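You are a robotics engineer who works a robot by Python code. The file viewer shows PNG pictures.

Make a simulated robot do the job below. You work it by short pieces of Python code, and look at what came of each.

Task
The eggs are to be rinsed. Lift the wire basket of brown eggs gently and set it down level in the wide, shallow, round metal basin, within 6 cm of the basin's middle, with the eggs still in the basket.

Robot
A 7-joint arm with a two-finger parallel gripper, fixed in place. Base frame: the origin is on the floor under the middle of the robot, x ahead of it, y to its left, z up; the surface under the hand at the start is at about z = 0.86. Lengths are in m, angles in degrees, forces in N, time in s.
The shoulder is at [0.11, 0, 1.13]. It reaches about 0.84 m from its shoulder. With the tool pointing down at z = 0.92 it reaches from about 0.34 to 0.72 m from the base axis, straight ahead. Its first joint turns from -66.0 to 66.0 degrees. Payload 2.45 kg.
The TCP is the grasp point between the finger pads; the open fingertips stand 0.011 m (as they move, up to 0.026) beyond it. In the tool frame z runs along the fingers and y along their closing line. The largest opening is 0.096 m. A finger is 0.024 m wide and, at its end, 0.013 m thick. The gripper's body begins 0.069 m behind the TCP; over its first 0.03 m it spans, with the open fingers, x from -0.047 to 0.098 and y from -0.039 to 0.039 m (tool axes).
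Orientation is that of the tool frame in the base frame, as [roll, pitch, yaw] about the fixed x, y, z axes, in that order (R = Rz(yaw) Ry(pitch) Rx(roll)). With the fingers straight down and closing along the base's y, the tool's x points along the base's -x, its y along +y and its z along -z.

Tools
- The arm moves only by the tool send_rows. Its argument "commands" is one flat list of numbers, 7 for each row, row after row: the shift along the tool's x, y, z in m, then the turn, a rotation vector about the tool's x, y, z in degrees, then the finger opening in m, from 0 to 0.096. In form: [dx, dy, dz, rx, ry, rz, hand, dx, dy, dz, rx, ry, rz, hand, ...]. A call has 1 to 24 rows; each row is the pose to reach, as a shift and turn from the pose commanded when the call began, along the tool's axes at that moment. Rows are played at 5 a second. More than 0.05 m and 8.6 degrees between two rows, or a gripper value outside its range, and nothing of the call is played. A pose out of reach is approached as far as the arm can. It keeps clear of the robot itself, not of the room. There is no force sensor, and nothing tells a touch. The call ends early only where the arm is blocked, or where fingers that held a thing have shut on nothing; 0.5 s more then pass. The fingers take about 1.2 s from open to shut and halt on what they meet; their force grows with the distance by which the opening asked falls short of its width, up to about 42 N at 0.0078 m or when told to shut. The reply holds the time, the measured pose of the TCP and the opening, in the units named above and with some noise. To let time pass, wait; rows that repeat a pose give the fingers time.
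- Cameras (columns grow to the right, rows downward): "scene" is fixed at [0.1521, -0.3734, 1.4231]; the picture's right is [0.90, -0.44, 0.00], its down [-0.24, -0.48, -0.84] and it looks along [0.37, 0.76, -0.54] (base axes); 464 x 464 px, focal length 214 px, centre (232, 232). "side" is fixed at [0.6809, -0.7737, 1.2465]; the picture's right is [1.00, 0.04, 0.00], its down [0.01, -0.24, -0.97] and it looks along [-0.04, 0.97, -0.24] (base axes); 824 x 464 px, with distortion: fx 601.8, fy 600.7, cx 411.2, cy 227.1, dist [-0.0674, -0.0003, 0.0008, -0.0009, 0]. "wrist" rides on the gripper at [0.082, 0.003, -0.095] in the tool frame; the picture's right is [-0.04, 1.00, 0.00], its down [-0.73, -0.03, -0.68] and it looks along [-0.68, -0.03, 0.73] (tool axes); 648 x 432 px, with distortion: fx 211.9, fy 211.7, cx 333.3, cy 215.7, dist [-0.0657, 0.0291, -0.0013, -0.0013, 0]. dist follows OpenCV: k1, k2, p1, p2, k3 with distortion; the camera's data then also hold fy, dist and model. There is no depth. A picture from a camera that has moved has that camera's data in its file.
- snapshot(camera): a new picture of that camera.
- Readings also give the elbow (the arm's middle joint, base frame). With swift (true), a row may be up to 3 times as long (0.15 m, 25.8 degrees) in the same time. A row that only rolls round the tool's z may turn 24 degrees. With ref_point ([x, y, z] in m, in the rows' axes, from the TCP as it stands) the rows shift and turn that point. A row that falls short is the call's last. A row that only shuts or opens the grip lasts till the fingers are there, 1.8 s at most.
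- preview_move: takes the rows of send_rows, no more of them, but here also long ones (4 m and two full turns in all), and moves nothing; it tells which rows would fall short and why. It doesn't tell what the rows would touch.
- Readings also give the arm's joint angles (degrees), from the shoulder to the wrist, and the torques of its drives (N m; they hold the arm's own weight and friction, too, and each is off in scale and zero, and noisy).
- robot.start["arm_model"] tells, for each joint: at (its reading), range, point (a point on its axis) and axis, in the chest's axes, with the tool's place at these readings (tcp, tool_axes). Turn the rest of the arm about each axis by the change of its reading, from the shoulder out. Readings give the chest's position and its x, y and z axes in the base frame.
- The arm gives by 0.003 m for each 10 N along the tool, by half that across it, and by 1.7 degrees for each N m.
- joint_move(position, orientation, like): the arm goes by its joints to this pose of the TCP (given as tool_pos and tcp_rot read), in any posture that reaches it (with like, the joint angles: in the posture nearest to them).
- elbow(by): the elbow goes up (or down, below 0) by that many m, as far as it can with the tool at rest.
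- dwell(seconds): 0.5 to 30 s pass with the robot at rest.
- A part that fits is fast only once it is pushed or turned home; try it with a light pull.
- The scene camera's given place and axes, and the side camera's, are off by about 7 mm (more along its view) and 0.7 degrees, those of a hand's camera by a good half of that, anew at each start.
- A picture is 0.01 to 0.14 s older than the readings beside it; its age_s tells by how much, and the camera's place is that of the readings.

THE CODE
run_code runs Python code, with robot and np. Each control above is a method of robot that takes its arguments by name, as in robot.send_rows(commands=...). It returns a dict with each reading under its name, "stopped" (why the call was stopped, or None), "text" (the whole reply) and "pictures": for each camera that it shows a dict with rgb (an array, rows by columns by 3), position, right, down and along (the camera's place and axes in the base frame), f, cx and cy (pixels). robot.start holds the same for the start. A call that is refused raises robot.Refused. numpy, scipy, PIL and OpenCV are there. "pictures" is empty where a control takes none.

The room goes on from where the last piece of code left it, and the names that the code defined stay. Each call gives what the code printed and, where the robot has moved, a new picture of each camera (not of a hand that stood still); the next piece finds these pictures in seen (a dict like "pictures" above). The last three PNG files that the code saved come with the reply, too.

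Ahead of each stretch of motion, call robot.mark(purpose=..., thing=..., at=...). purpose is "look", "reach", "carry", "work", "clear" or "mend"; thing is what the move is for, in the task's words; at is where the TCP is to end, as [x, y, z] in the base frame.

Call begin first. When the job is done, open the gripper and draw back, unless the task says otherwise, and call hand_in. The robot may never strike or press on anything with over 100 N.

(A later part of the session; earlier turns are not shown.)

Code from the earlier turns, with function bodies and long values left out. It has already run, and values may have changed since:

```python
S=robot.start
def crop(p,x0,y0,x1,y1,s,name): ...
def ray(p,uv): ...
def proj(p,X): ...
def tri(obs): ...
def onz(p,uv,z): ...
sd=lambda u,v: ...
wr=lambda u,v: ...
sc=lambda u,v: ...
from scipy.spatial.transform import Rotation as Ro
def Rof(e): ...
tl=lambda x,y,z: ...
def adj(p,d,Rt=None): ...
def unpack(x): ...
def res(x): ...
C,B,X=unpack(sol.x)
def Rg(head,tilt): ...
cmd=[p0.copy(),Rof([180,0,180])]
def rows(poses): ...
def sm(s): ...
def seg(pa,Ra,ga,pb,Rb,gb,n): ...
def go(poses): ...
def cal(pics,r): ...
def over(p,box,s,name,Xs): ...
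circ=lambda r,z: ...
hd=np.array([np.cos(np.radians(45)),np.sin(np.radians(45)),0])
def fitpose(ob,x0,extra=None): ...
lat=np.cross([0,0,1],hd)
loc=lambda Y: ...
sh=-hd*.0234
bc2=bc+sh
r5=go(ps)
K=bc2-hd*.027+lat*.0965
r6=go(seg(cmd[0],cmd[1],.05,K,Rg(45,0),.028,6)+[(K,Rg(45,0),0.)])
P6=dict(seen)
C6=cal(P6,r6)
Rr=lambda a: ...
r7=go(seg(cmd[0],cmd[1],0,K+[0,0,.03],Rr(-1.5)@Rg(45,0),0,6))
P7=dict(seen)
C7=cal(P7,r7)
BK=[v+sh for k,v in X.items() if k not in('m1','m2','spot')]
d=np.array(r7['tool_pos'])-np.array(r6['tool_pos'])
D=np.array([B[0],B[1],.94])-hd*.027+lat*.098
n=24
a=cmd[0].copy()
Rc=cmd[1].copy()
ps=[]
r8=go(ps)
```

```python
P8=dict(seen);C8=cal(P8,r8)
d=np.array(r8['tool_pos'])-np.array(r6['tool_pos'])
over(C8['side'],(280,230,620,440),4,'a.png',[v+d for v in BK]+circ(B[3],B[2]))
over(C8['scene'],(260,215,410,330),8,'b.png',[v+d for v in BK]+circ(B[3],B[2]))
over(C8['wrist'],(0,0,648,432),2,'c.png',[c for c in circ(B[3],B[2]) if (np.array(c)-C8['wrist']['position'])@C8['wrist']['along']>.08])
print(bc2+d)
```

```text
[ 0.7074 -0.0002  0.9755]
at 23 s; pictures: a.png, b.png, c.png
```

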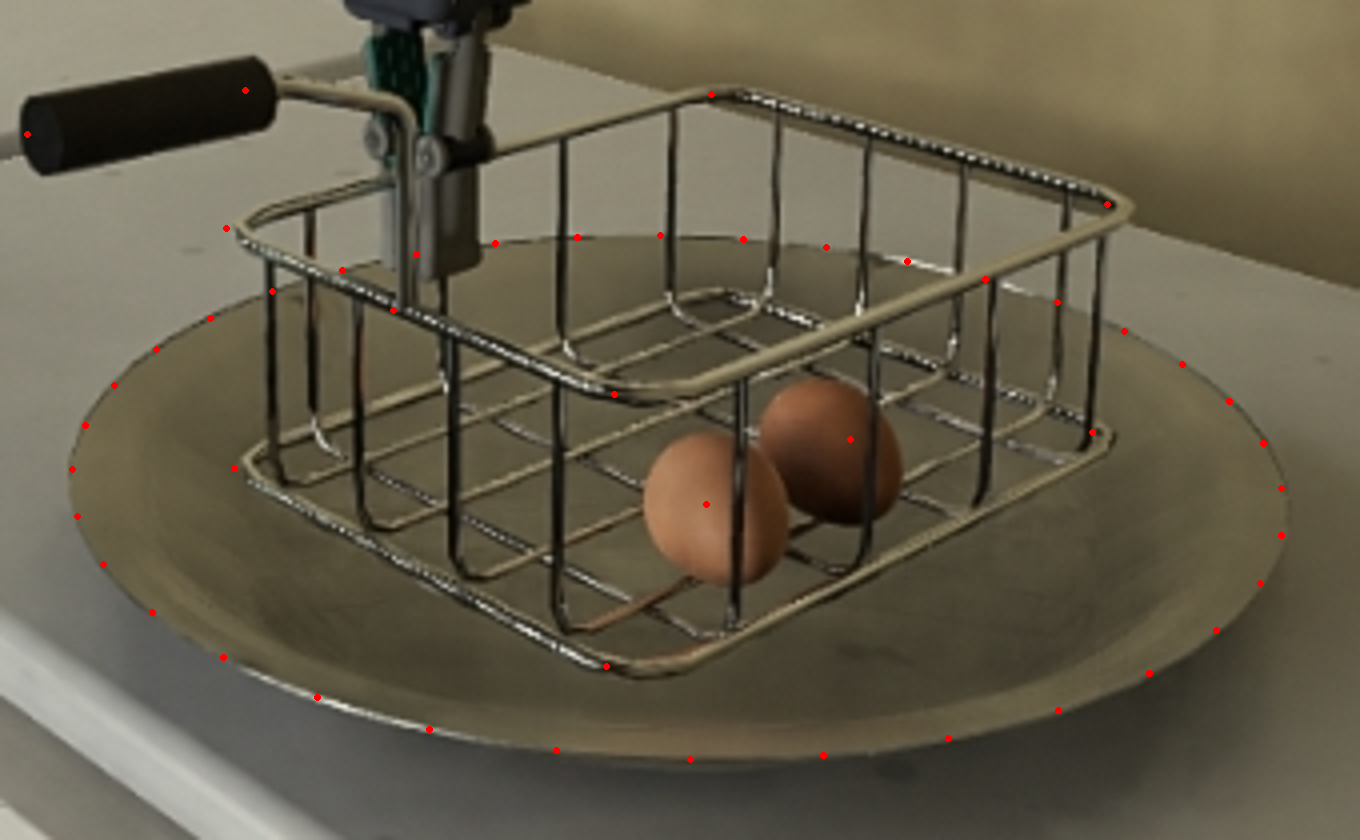

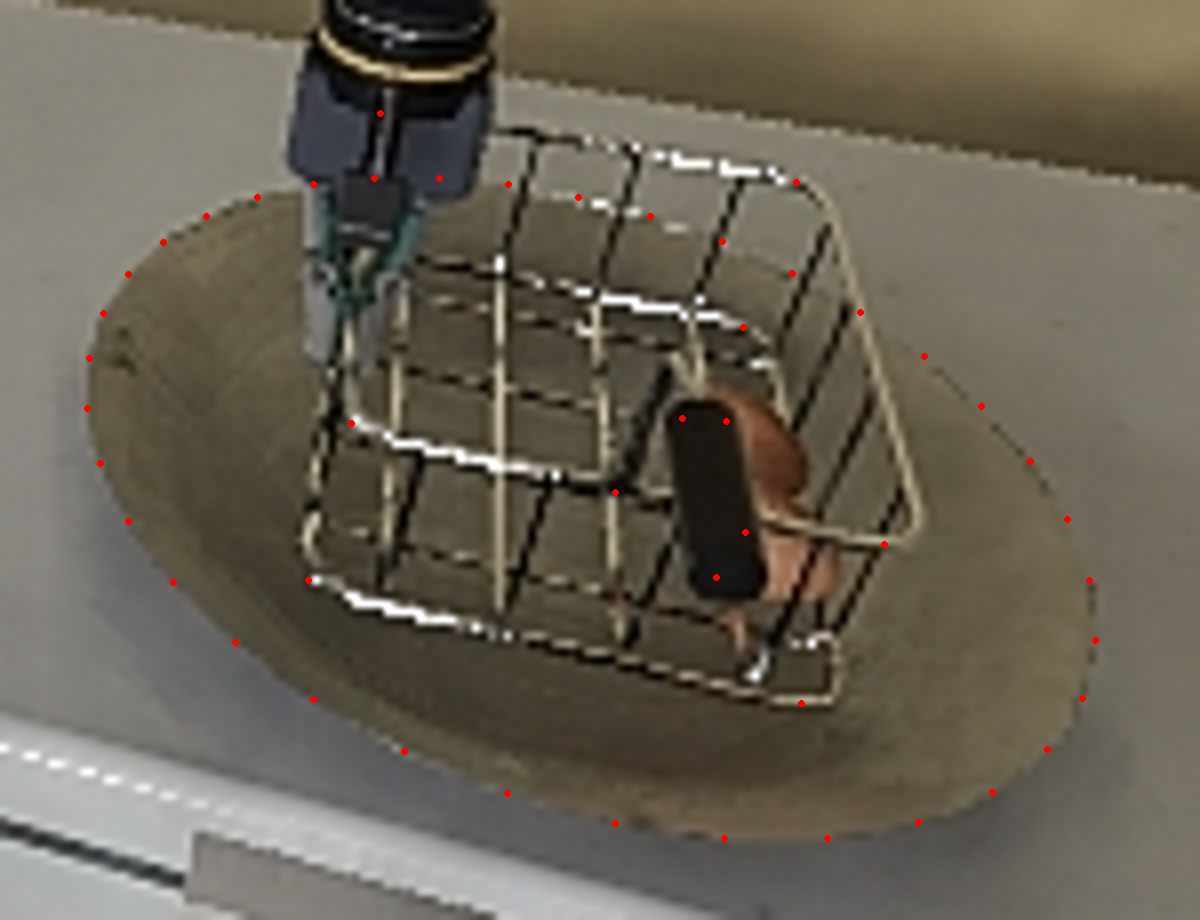

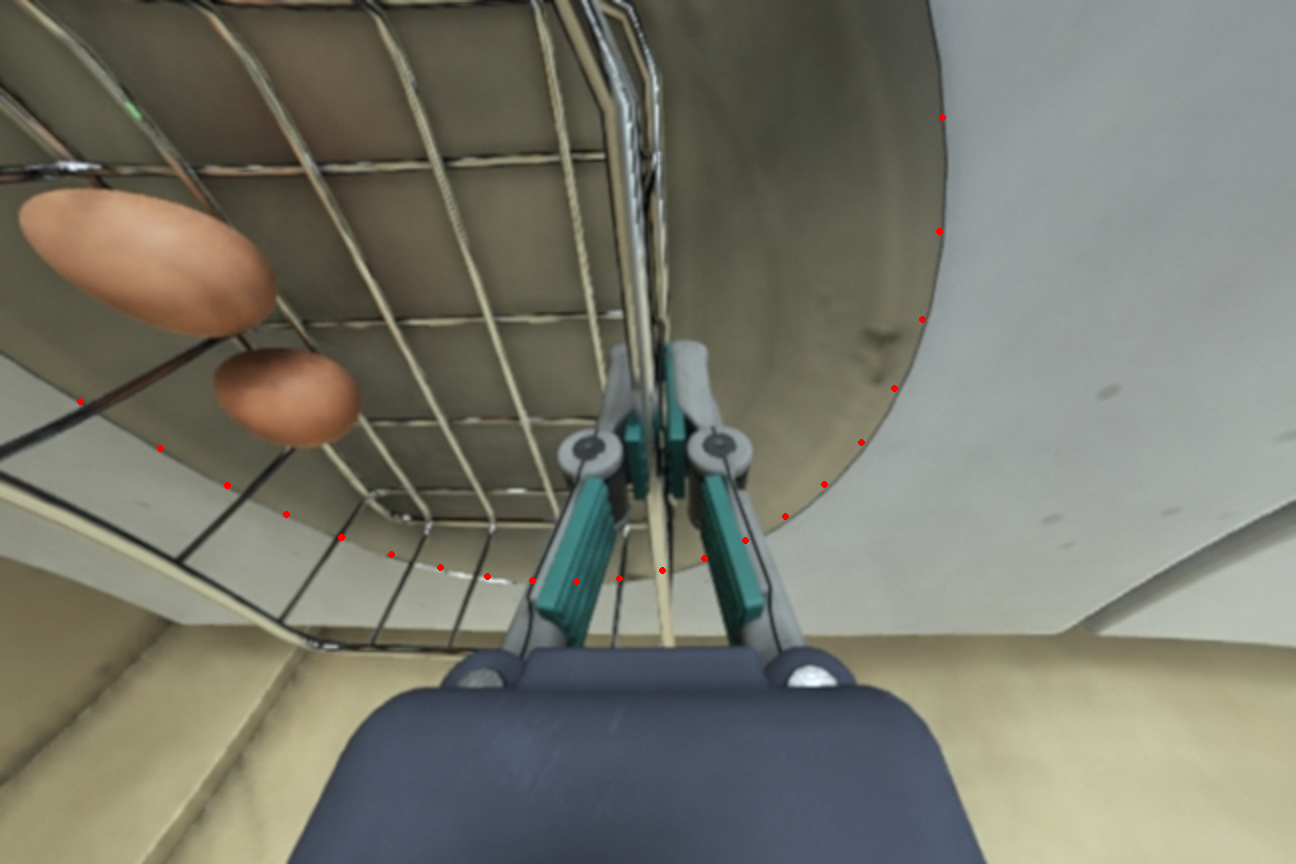

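```python
D2=D+[-.0035,-.001,0];D2[2]=.9405
robot.mark(purpose='carry',thing='wire basket of brown eggs',at=D2.tolist())
r9=go(seg(cmd[0],cmd[1],0,D2,Rr(-1.2)@Rg(45,0),0,8))
```

```text
clock: 24.5
tool_pos: [0.6189, 0.0494, 0.9506]
tcp_rot: [-177.7, 0.0, -135.1]
grip_width: 0.0039
joint angles: [4.1, 48.1, 16.6, 81.5, -18.2, 51.5, -26.5]
joint torques: [1.42, -5.63, -0.14, -2.72, -0.53, -0.6, 0.03]
elbow: [0.3682, -0.0133, 1.3252]
joints allow a turn about the tool's z of: [250.0, -170.0]
chest position: [0.1094, 0.0008, 1.1307]
chest axes: [[1.0, 0.0, 0.0002], [0.0, 1.0, 0.0], [-0.0002, 0.0, 1.0]]
at 25 s; pictures: scene, wrist, side
```

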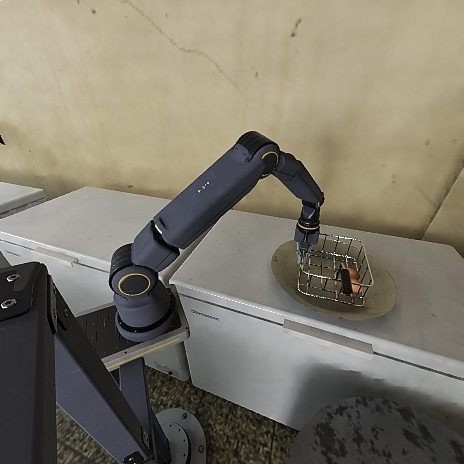

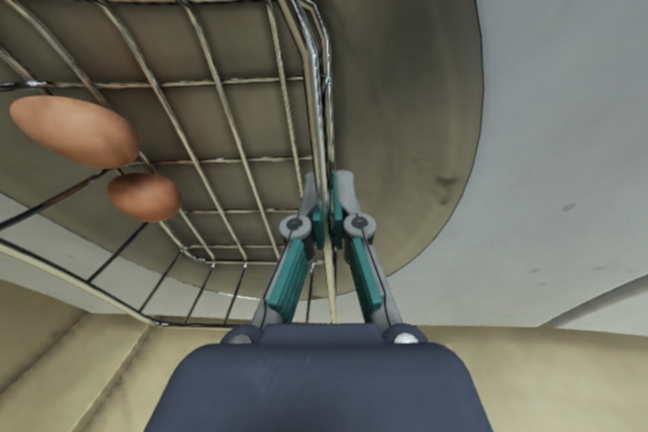

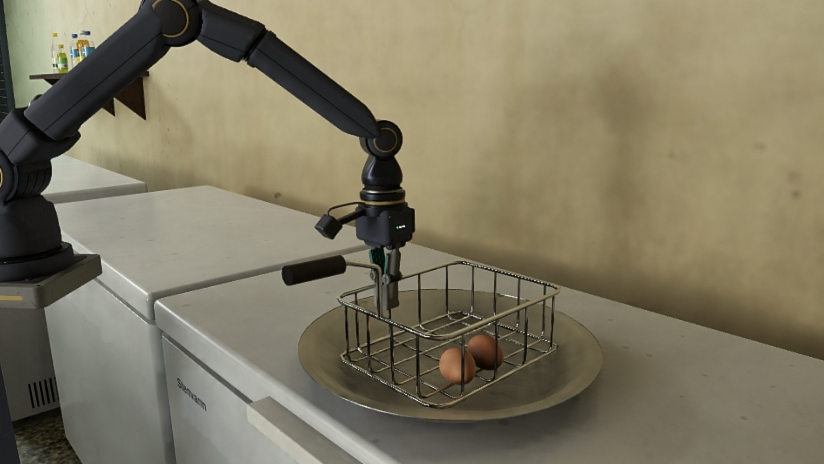

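```python
P9=dict(seen);C9=cal(P9,r9)
d=np.array(r9['tool_pos'])-np.array(r6['tool_pos'])
over(C9['side'],(280,230,620,440),4,'a.png',[v+d for v in BK]+circ(B[3],B[2]))
over(C9['scene'],(260,215,410,330),8,'b.png',[v+d for v in BK]+circ(B[3],B[2]))
over(C9['wrist'],(0,0,648,432),2,'c.png',[c for c in circ(B[3],B[2]) if (np.array(c)-C9['wrist']['position'])@C9['wrist']['along']>.08])
am=S['arm_model']
def jac(q):
    Tm=np.eye(4);ax=[];pt=[]
    for i in range(7):
        a=np.array(am['axis'][i]);p=np.array(am['point'][i])
        ax.append(Tm[:3,:3]@a);pt.append(Tm[:3,:3]@p+Tm[:3,3])
        R=Ro.from_rotvec(a*np.radians(q[i]-am['at'][i])).as_matrix();M=np.eye(4);M[:3,:3]=R;M[:3,3]=p-R@p;Tm=Tm@M
    t=Tm[:3,:3]@np.array(am['tcp'])+Tm[:3,3]
    return np.array([np.r_[np.cross(a,t-p),a] for a,p in zip(ax,pt)])
for ra,rb in((r8,r9),(r5,r7)):
    w=np.linalg.lstsq(jac(rb['joint angles']),-(np.array(rb['joint torques'])-np.array(ra['joint torques'])),rcond=None)[0]
    print('F',w[:3]@hd,w[:3]@lat,w[2],'M',w[3:]@hd,w[3:]@lat,w[5])
```

```text
F 6.298673607436938 -2.419581918987537 16.915597893681763 M 0.6187088844206919 1.5203868041524238 -0.08646912643052397
F -0.07388498532125307 0.19686178328190732 -4.795811671295638 M 0.661835857940595 0.045651344333512645 -0.03673252574928615
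at 25 s; pictures: a.png, b.png, c.png
```

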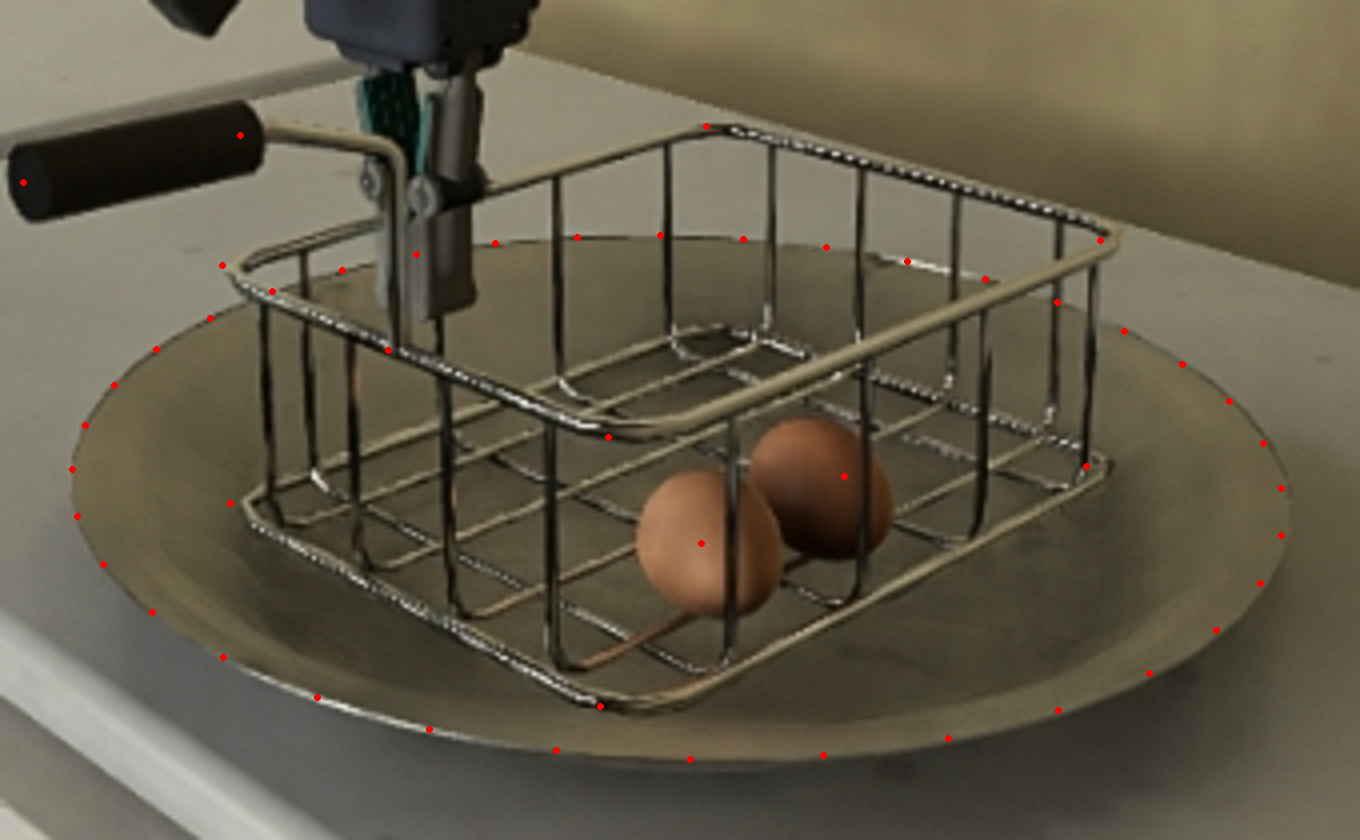

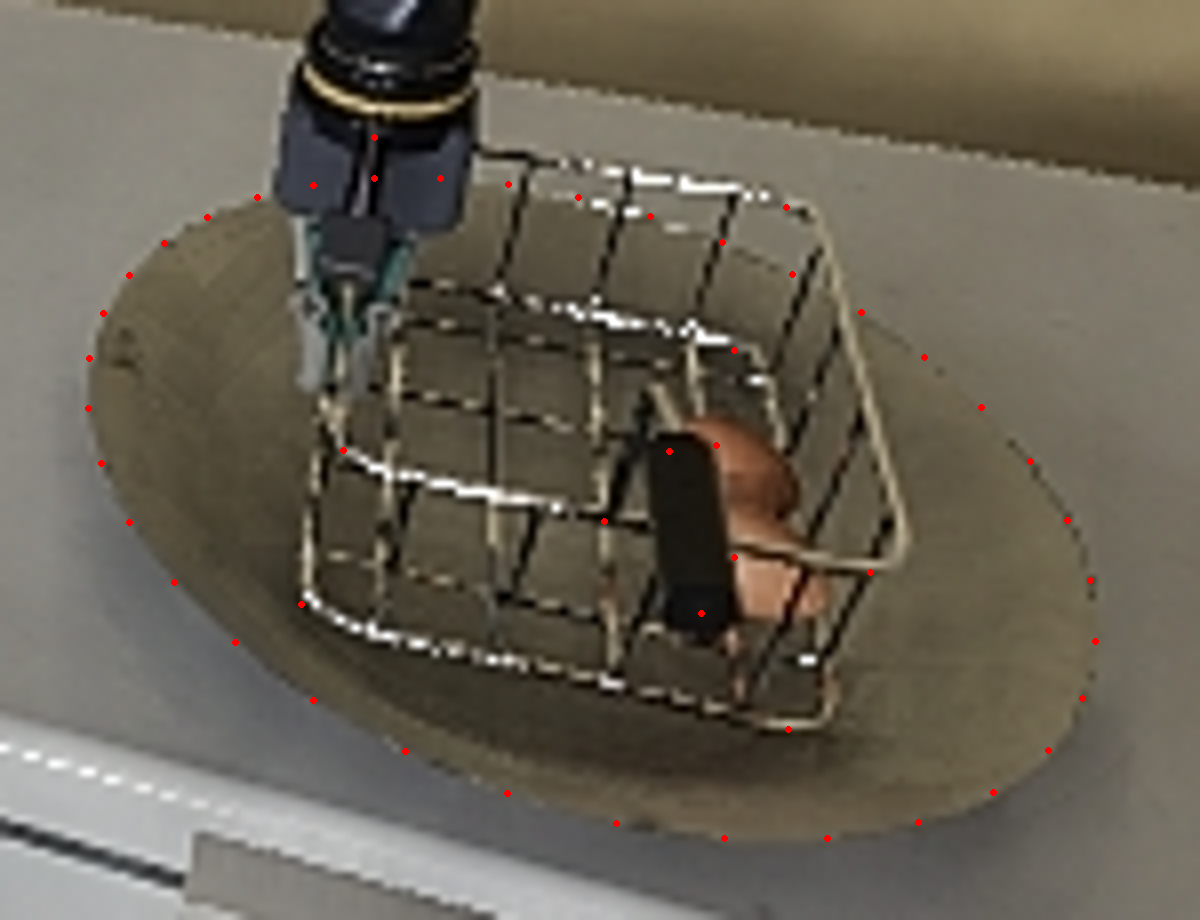

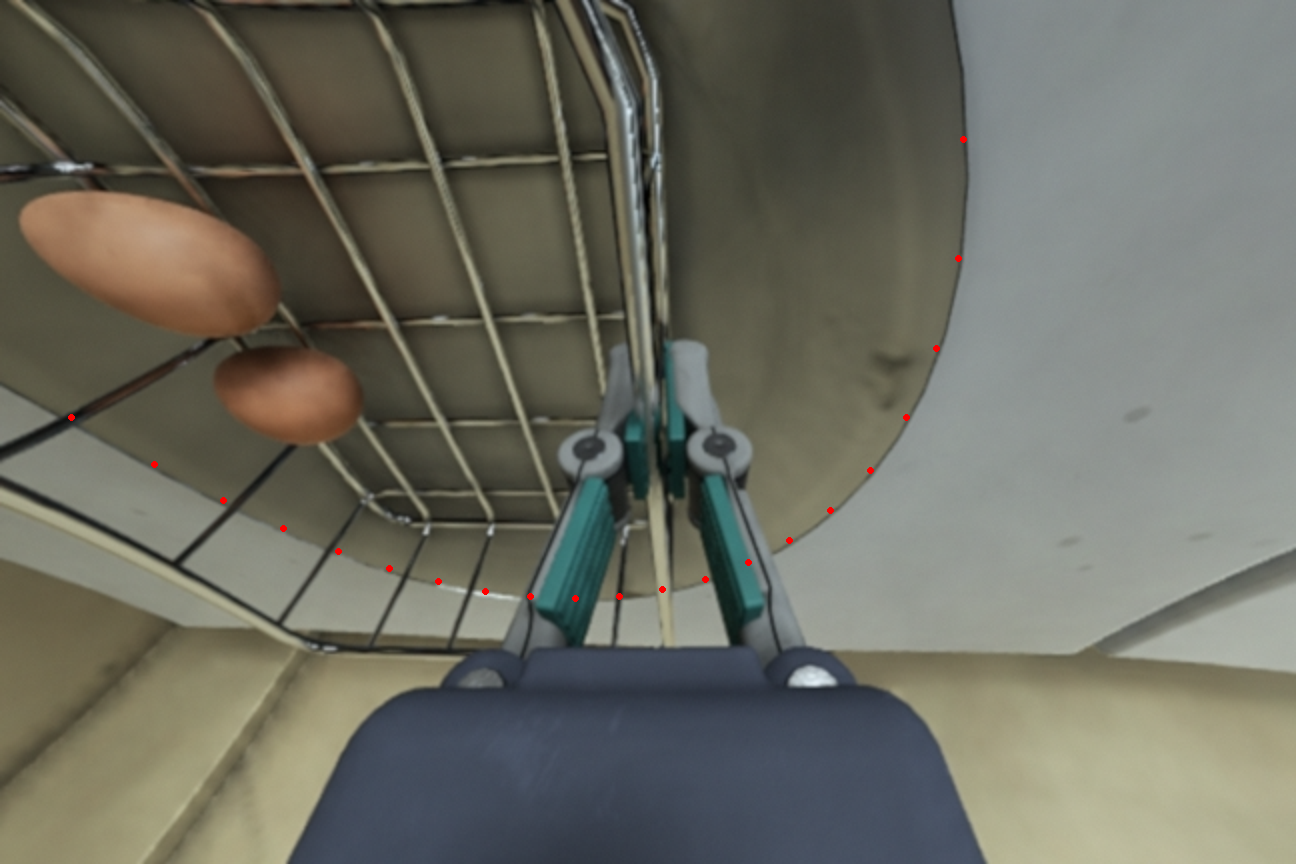

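```python
D3=np.array([.6185,.049,.9495])
robot.mark(purpose='carry',thing='wire basket of brown eggs',at=D3.tolist())
r10=go(seg(cmd[0],cmd[1],0,D3,Rr(.3)@Rg(45,0),0,4))
w=np.linalg.lstsq(jac(r10['joint angles']),-(np.array(r10['joint torques'])-np.array(r8['joint torques'])),rcond=None)[0]
print('F',w[:3]@hd,w[:3]@lat,w[2],'M',w[3:]@hd,w[3:]@lat,w[5])
```

```text
clock: 25.5
tool_pos: [0.619, 0.0492, 0.951]
tcp_rot: [-179.0, 0.1, -135.1]
grip_width: 0.0039
joint angles: [4.9, 48.7, 17.4, 80.4, -17.3, 52.8, -27.7]
joint torques: [1.72, -11.82, 1.52, -6.18, -0.1, -0.43, -0.04]
elbow: [0.3716, -0.0131, 1.3225]
joints allow a turn about the tool's z of: [240.0, -170.0]
chest position: [0.1096, 0.0008, 1.1307]
chest axes: [[1.0, 0.0, 0.0], [0.0, 1.0, 0.0], [0.0, 0.0, 1.0]]
F 4.845565104268196 -0.3631777708521382 3.2095263143158475 M -0.867571576042969 1.5234489792467052 -0.25426969637761876
at 25 s; pictures: scene, wrist, side
```

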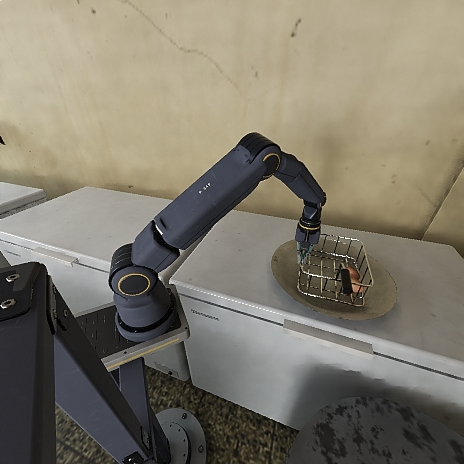

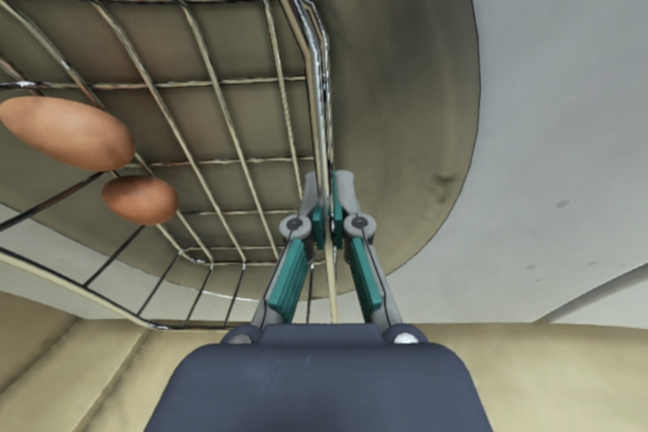

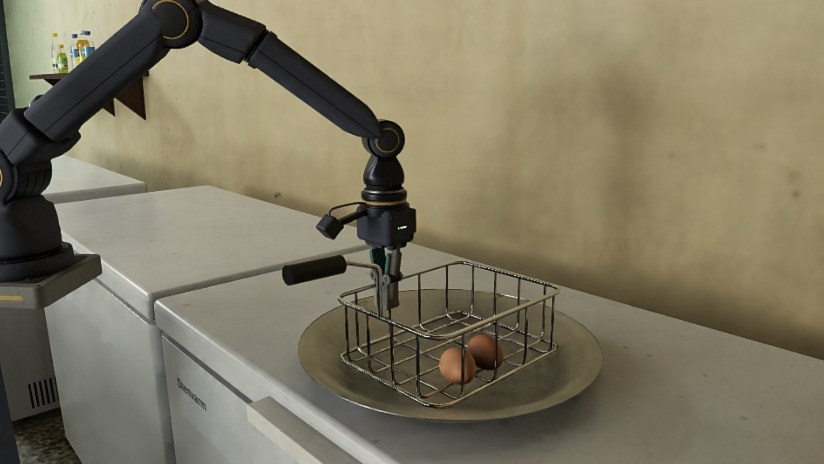

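```python
E=D3+np.array([0,0,.19])+lat*.05
robot.mark(purpose='clear',thing='wire basket of brown eggs',at=E.tolist())
Rc=cmd[1].copy();ps=[(D3,Rc,.045)];n=10
for i in range(1,n+1):
    ps.append((D3+np.array([0,0,.19])*sm(i/n)+lat*.05*sm(np.clip((i-4)/6,0,1)),Rc,.045+.045*np.clip((i-3)/6,0,1)))
r11=go(ps)
```

```text
clock: 28.9
tool_pos: [0.5833, 0.0855, 1.1405]
tcp_rot: [179.6, -0.1, -135.1]
grip_width: 0.0899
joint angles: [3.3, 31.3, 21.6, 72.7, -11.1, 78.3, -27.3]
joint torques: [0.79, -9.32, 1.29, -6.95, 0.06, -0.04, 0.02]
elbow: [0.3008, 0.0003, 1.3916]
joints allow a turn about the tool's z of: [220.0, -170.0]
chest position: [0.1096, 0.0008, 1.1307]
chest axes: [[1.0, 0.0, 0.0], [0.0, 1.0, 0.0], [0.0, 0.0, 1.0]]
at 29 s; pictures: scene, wrist, side
```

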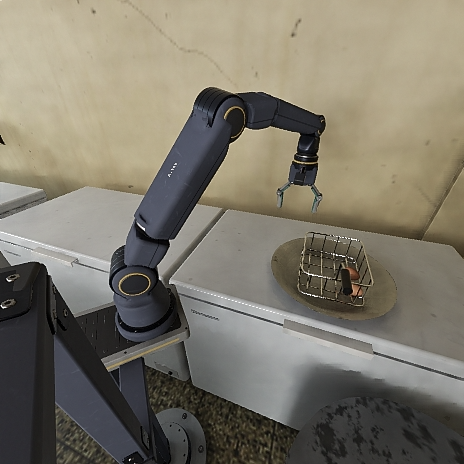

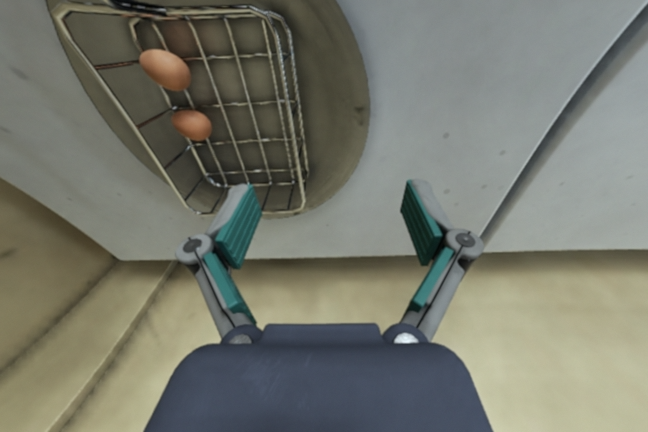

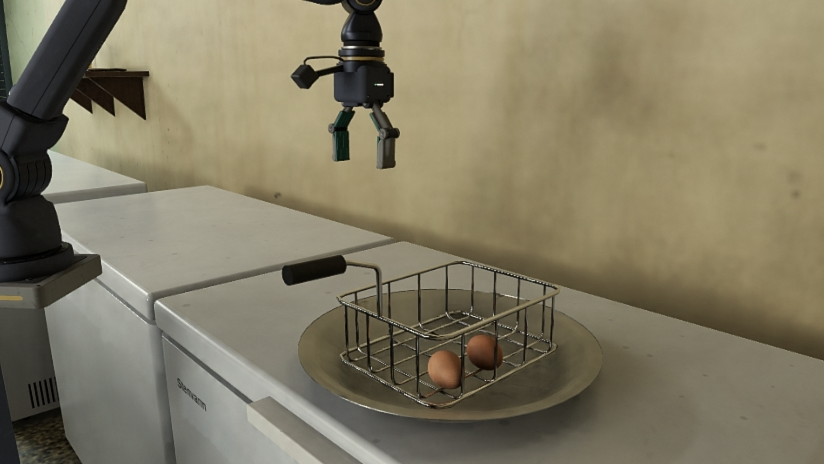

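```python
P11=dict(seen);C11=cal(P11,r11)
over(C11['side'],(280,230,620,440),4,'a.png',circ(B[3],B[2]))
over(C11['scene'],(260,215,410,330),8,'b.png',circ(B[3],B[2]))
over(C11['wrist'],(40,0,390,230),4,'c.png',circ(B[3],B[2]))
```

```text
at 29 s; pictures: a.png, b.png, c.png
```

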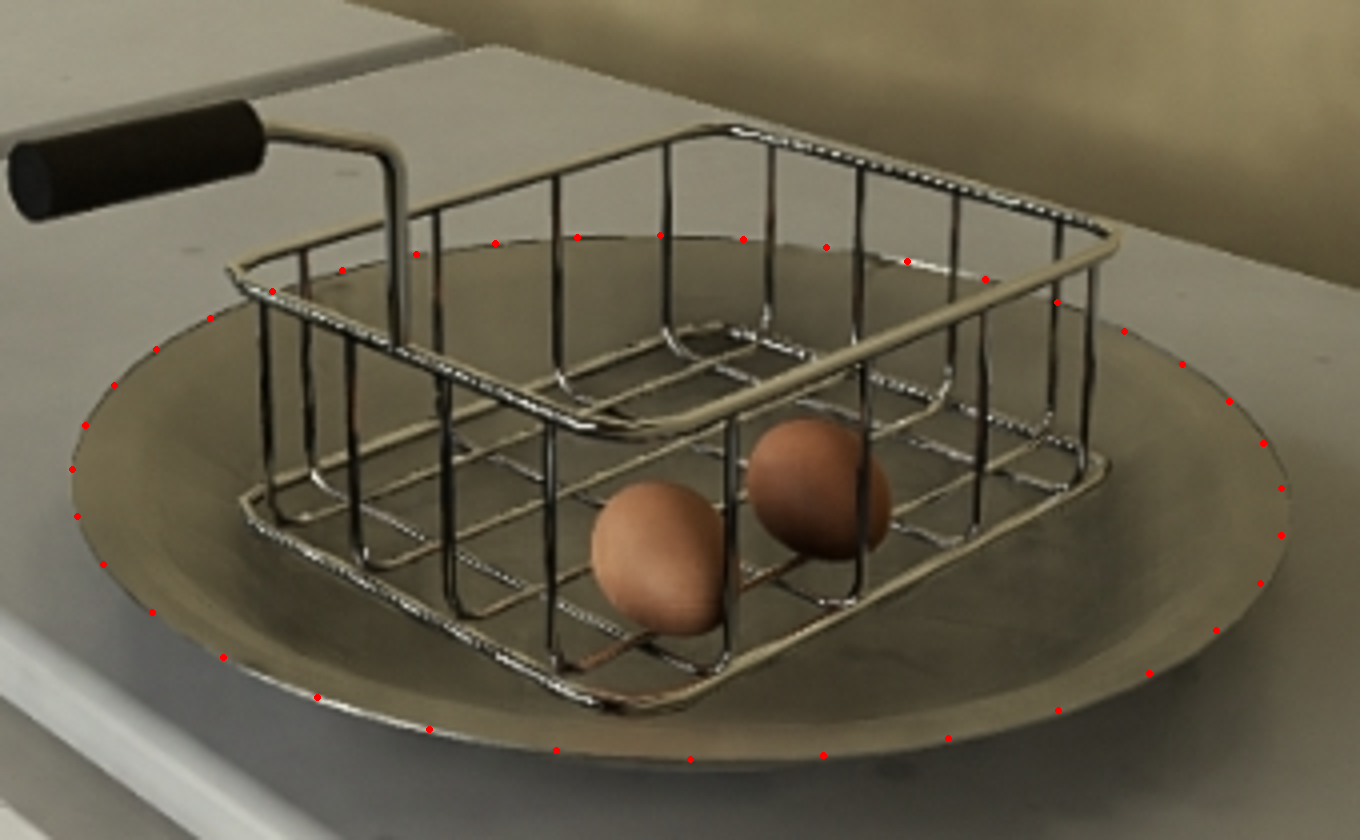

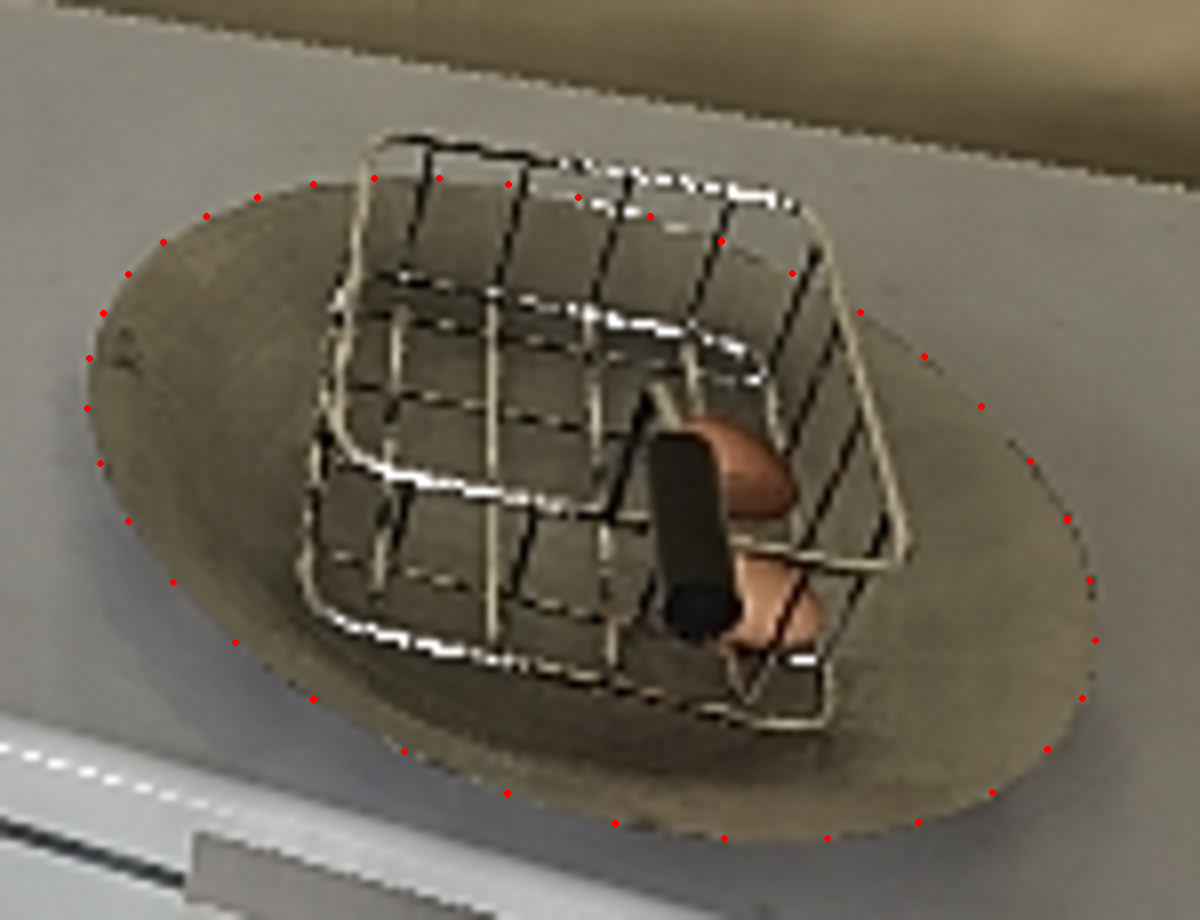

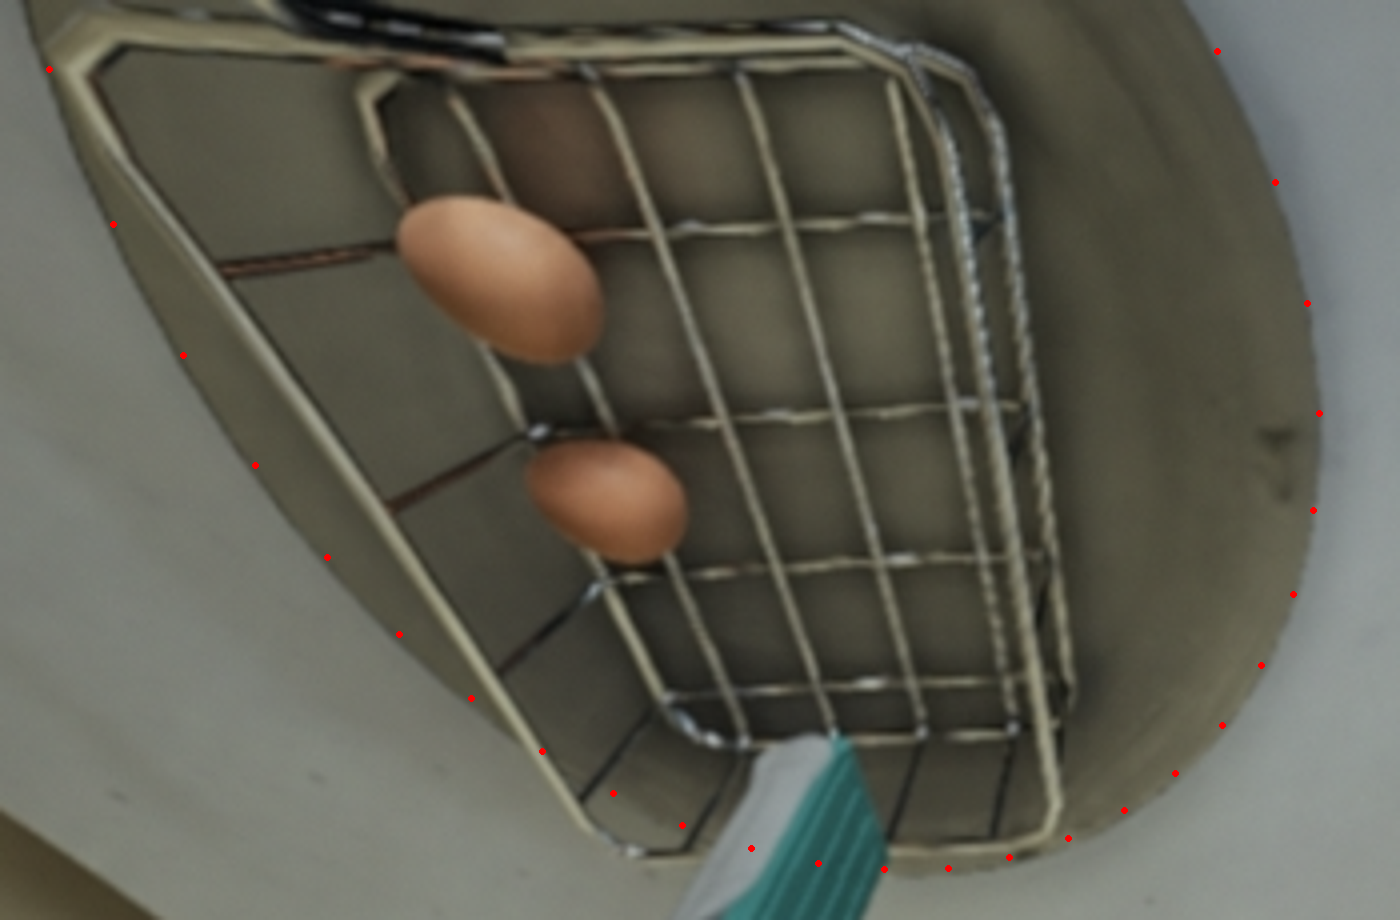

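```python
a=lambda u,v:(C11['side'],(280+u/4,230+v/4));b=lambda u,v:(C11['scene'],(260+u/8,215+v/8));c=lambda u,v:(C11['wrist'],(40+u/4,v/4))
cs=[tri(o) for o in([a(722,128),b(382,143),c(1047,835)],[a(1115,238),b(810,211),c(622,850)],[a(645,431),b(897,562),c(75,45)],[a(232,272),b(345,448),c(905,60)])]
for q in cs:print(q)
Q=np.array([q[0] for q in cs]);m=Q.mean(0);nrm=np.linalg.svd(Q-m)[2][2]
print('centre off',m[:2]-B[:2],'tilt',np.degrees(np.arccos(abs(nrm[2]))))
import time;time.sleep(2)
s=robot.snapshot(camera='side')['pictures']['side'];crop(s,280,230,620,440,3,'a.png')
```

```text
(array([0.7315, 0.1507, 0.9595]), [0.0014, 0.0035, 0.0028])
(array([0.8626, 0.0162, 0.9636]), [0.002, 0.0038, 0.0032])
(array([ 0.6936, -0.1521,  0.9648]), [0.0024, 0.0016, 0.0038])
(array([ 0.5604, -0.0196,  0.9612]), [0.0008, 0.0003, 0.0005])
centre off [0.0038 0.0001] tilt 1.2215486469232362
at 29 s; pictures: a.png
```

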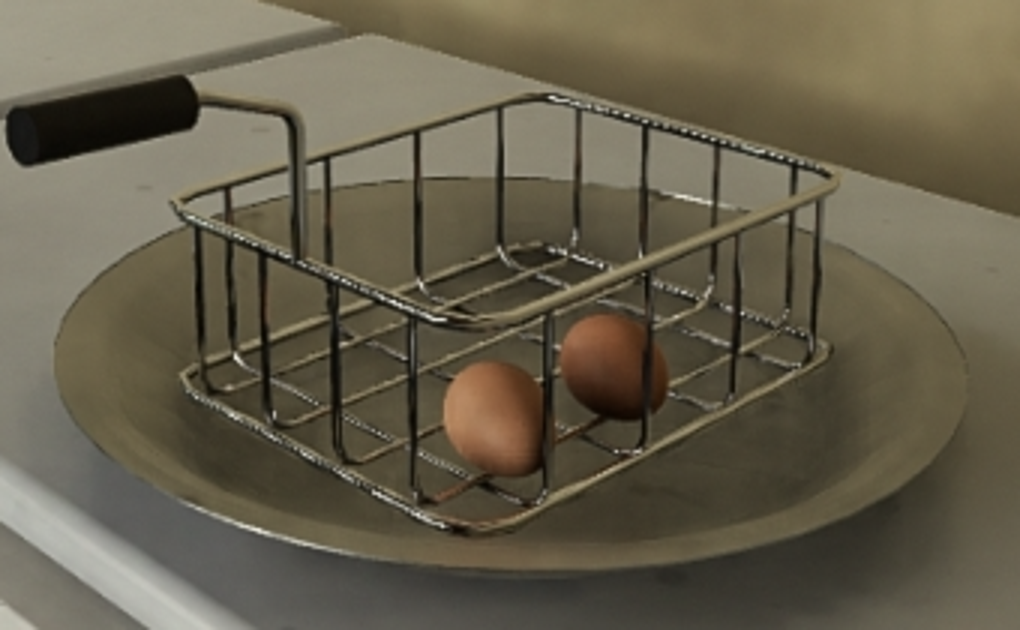

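Request:
hand_in()

```text
Handed in.
```

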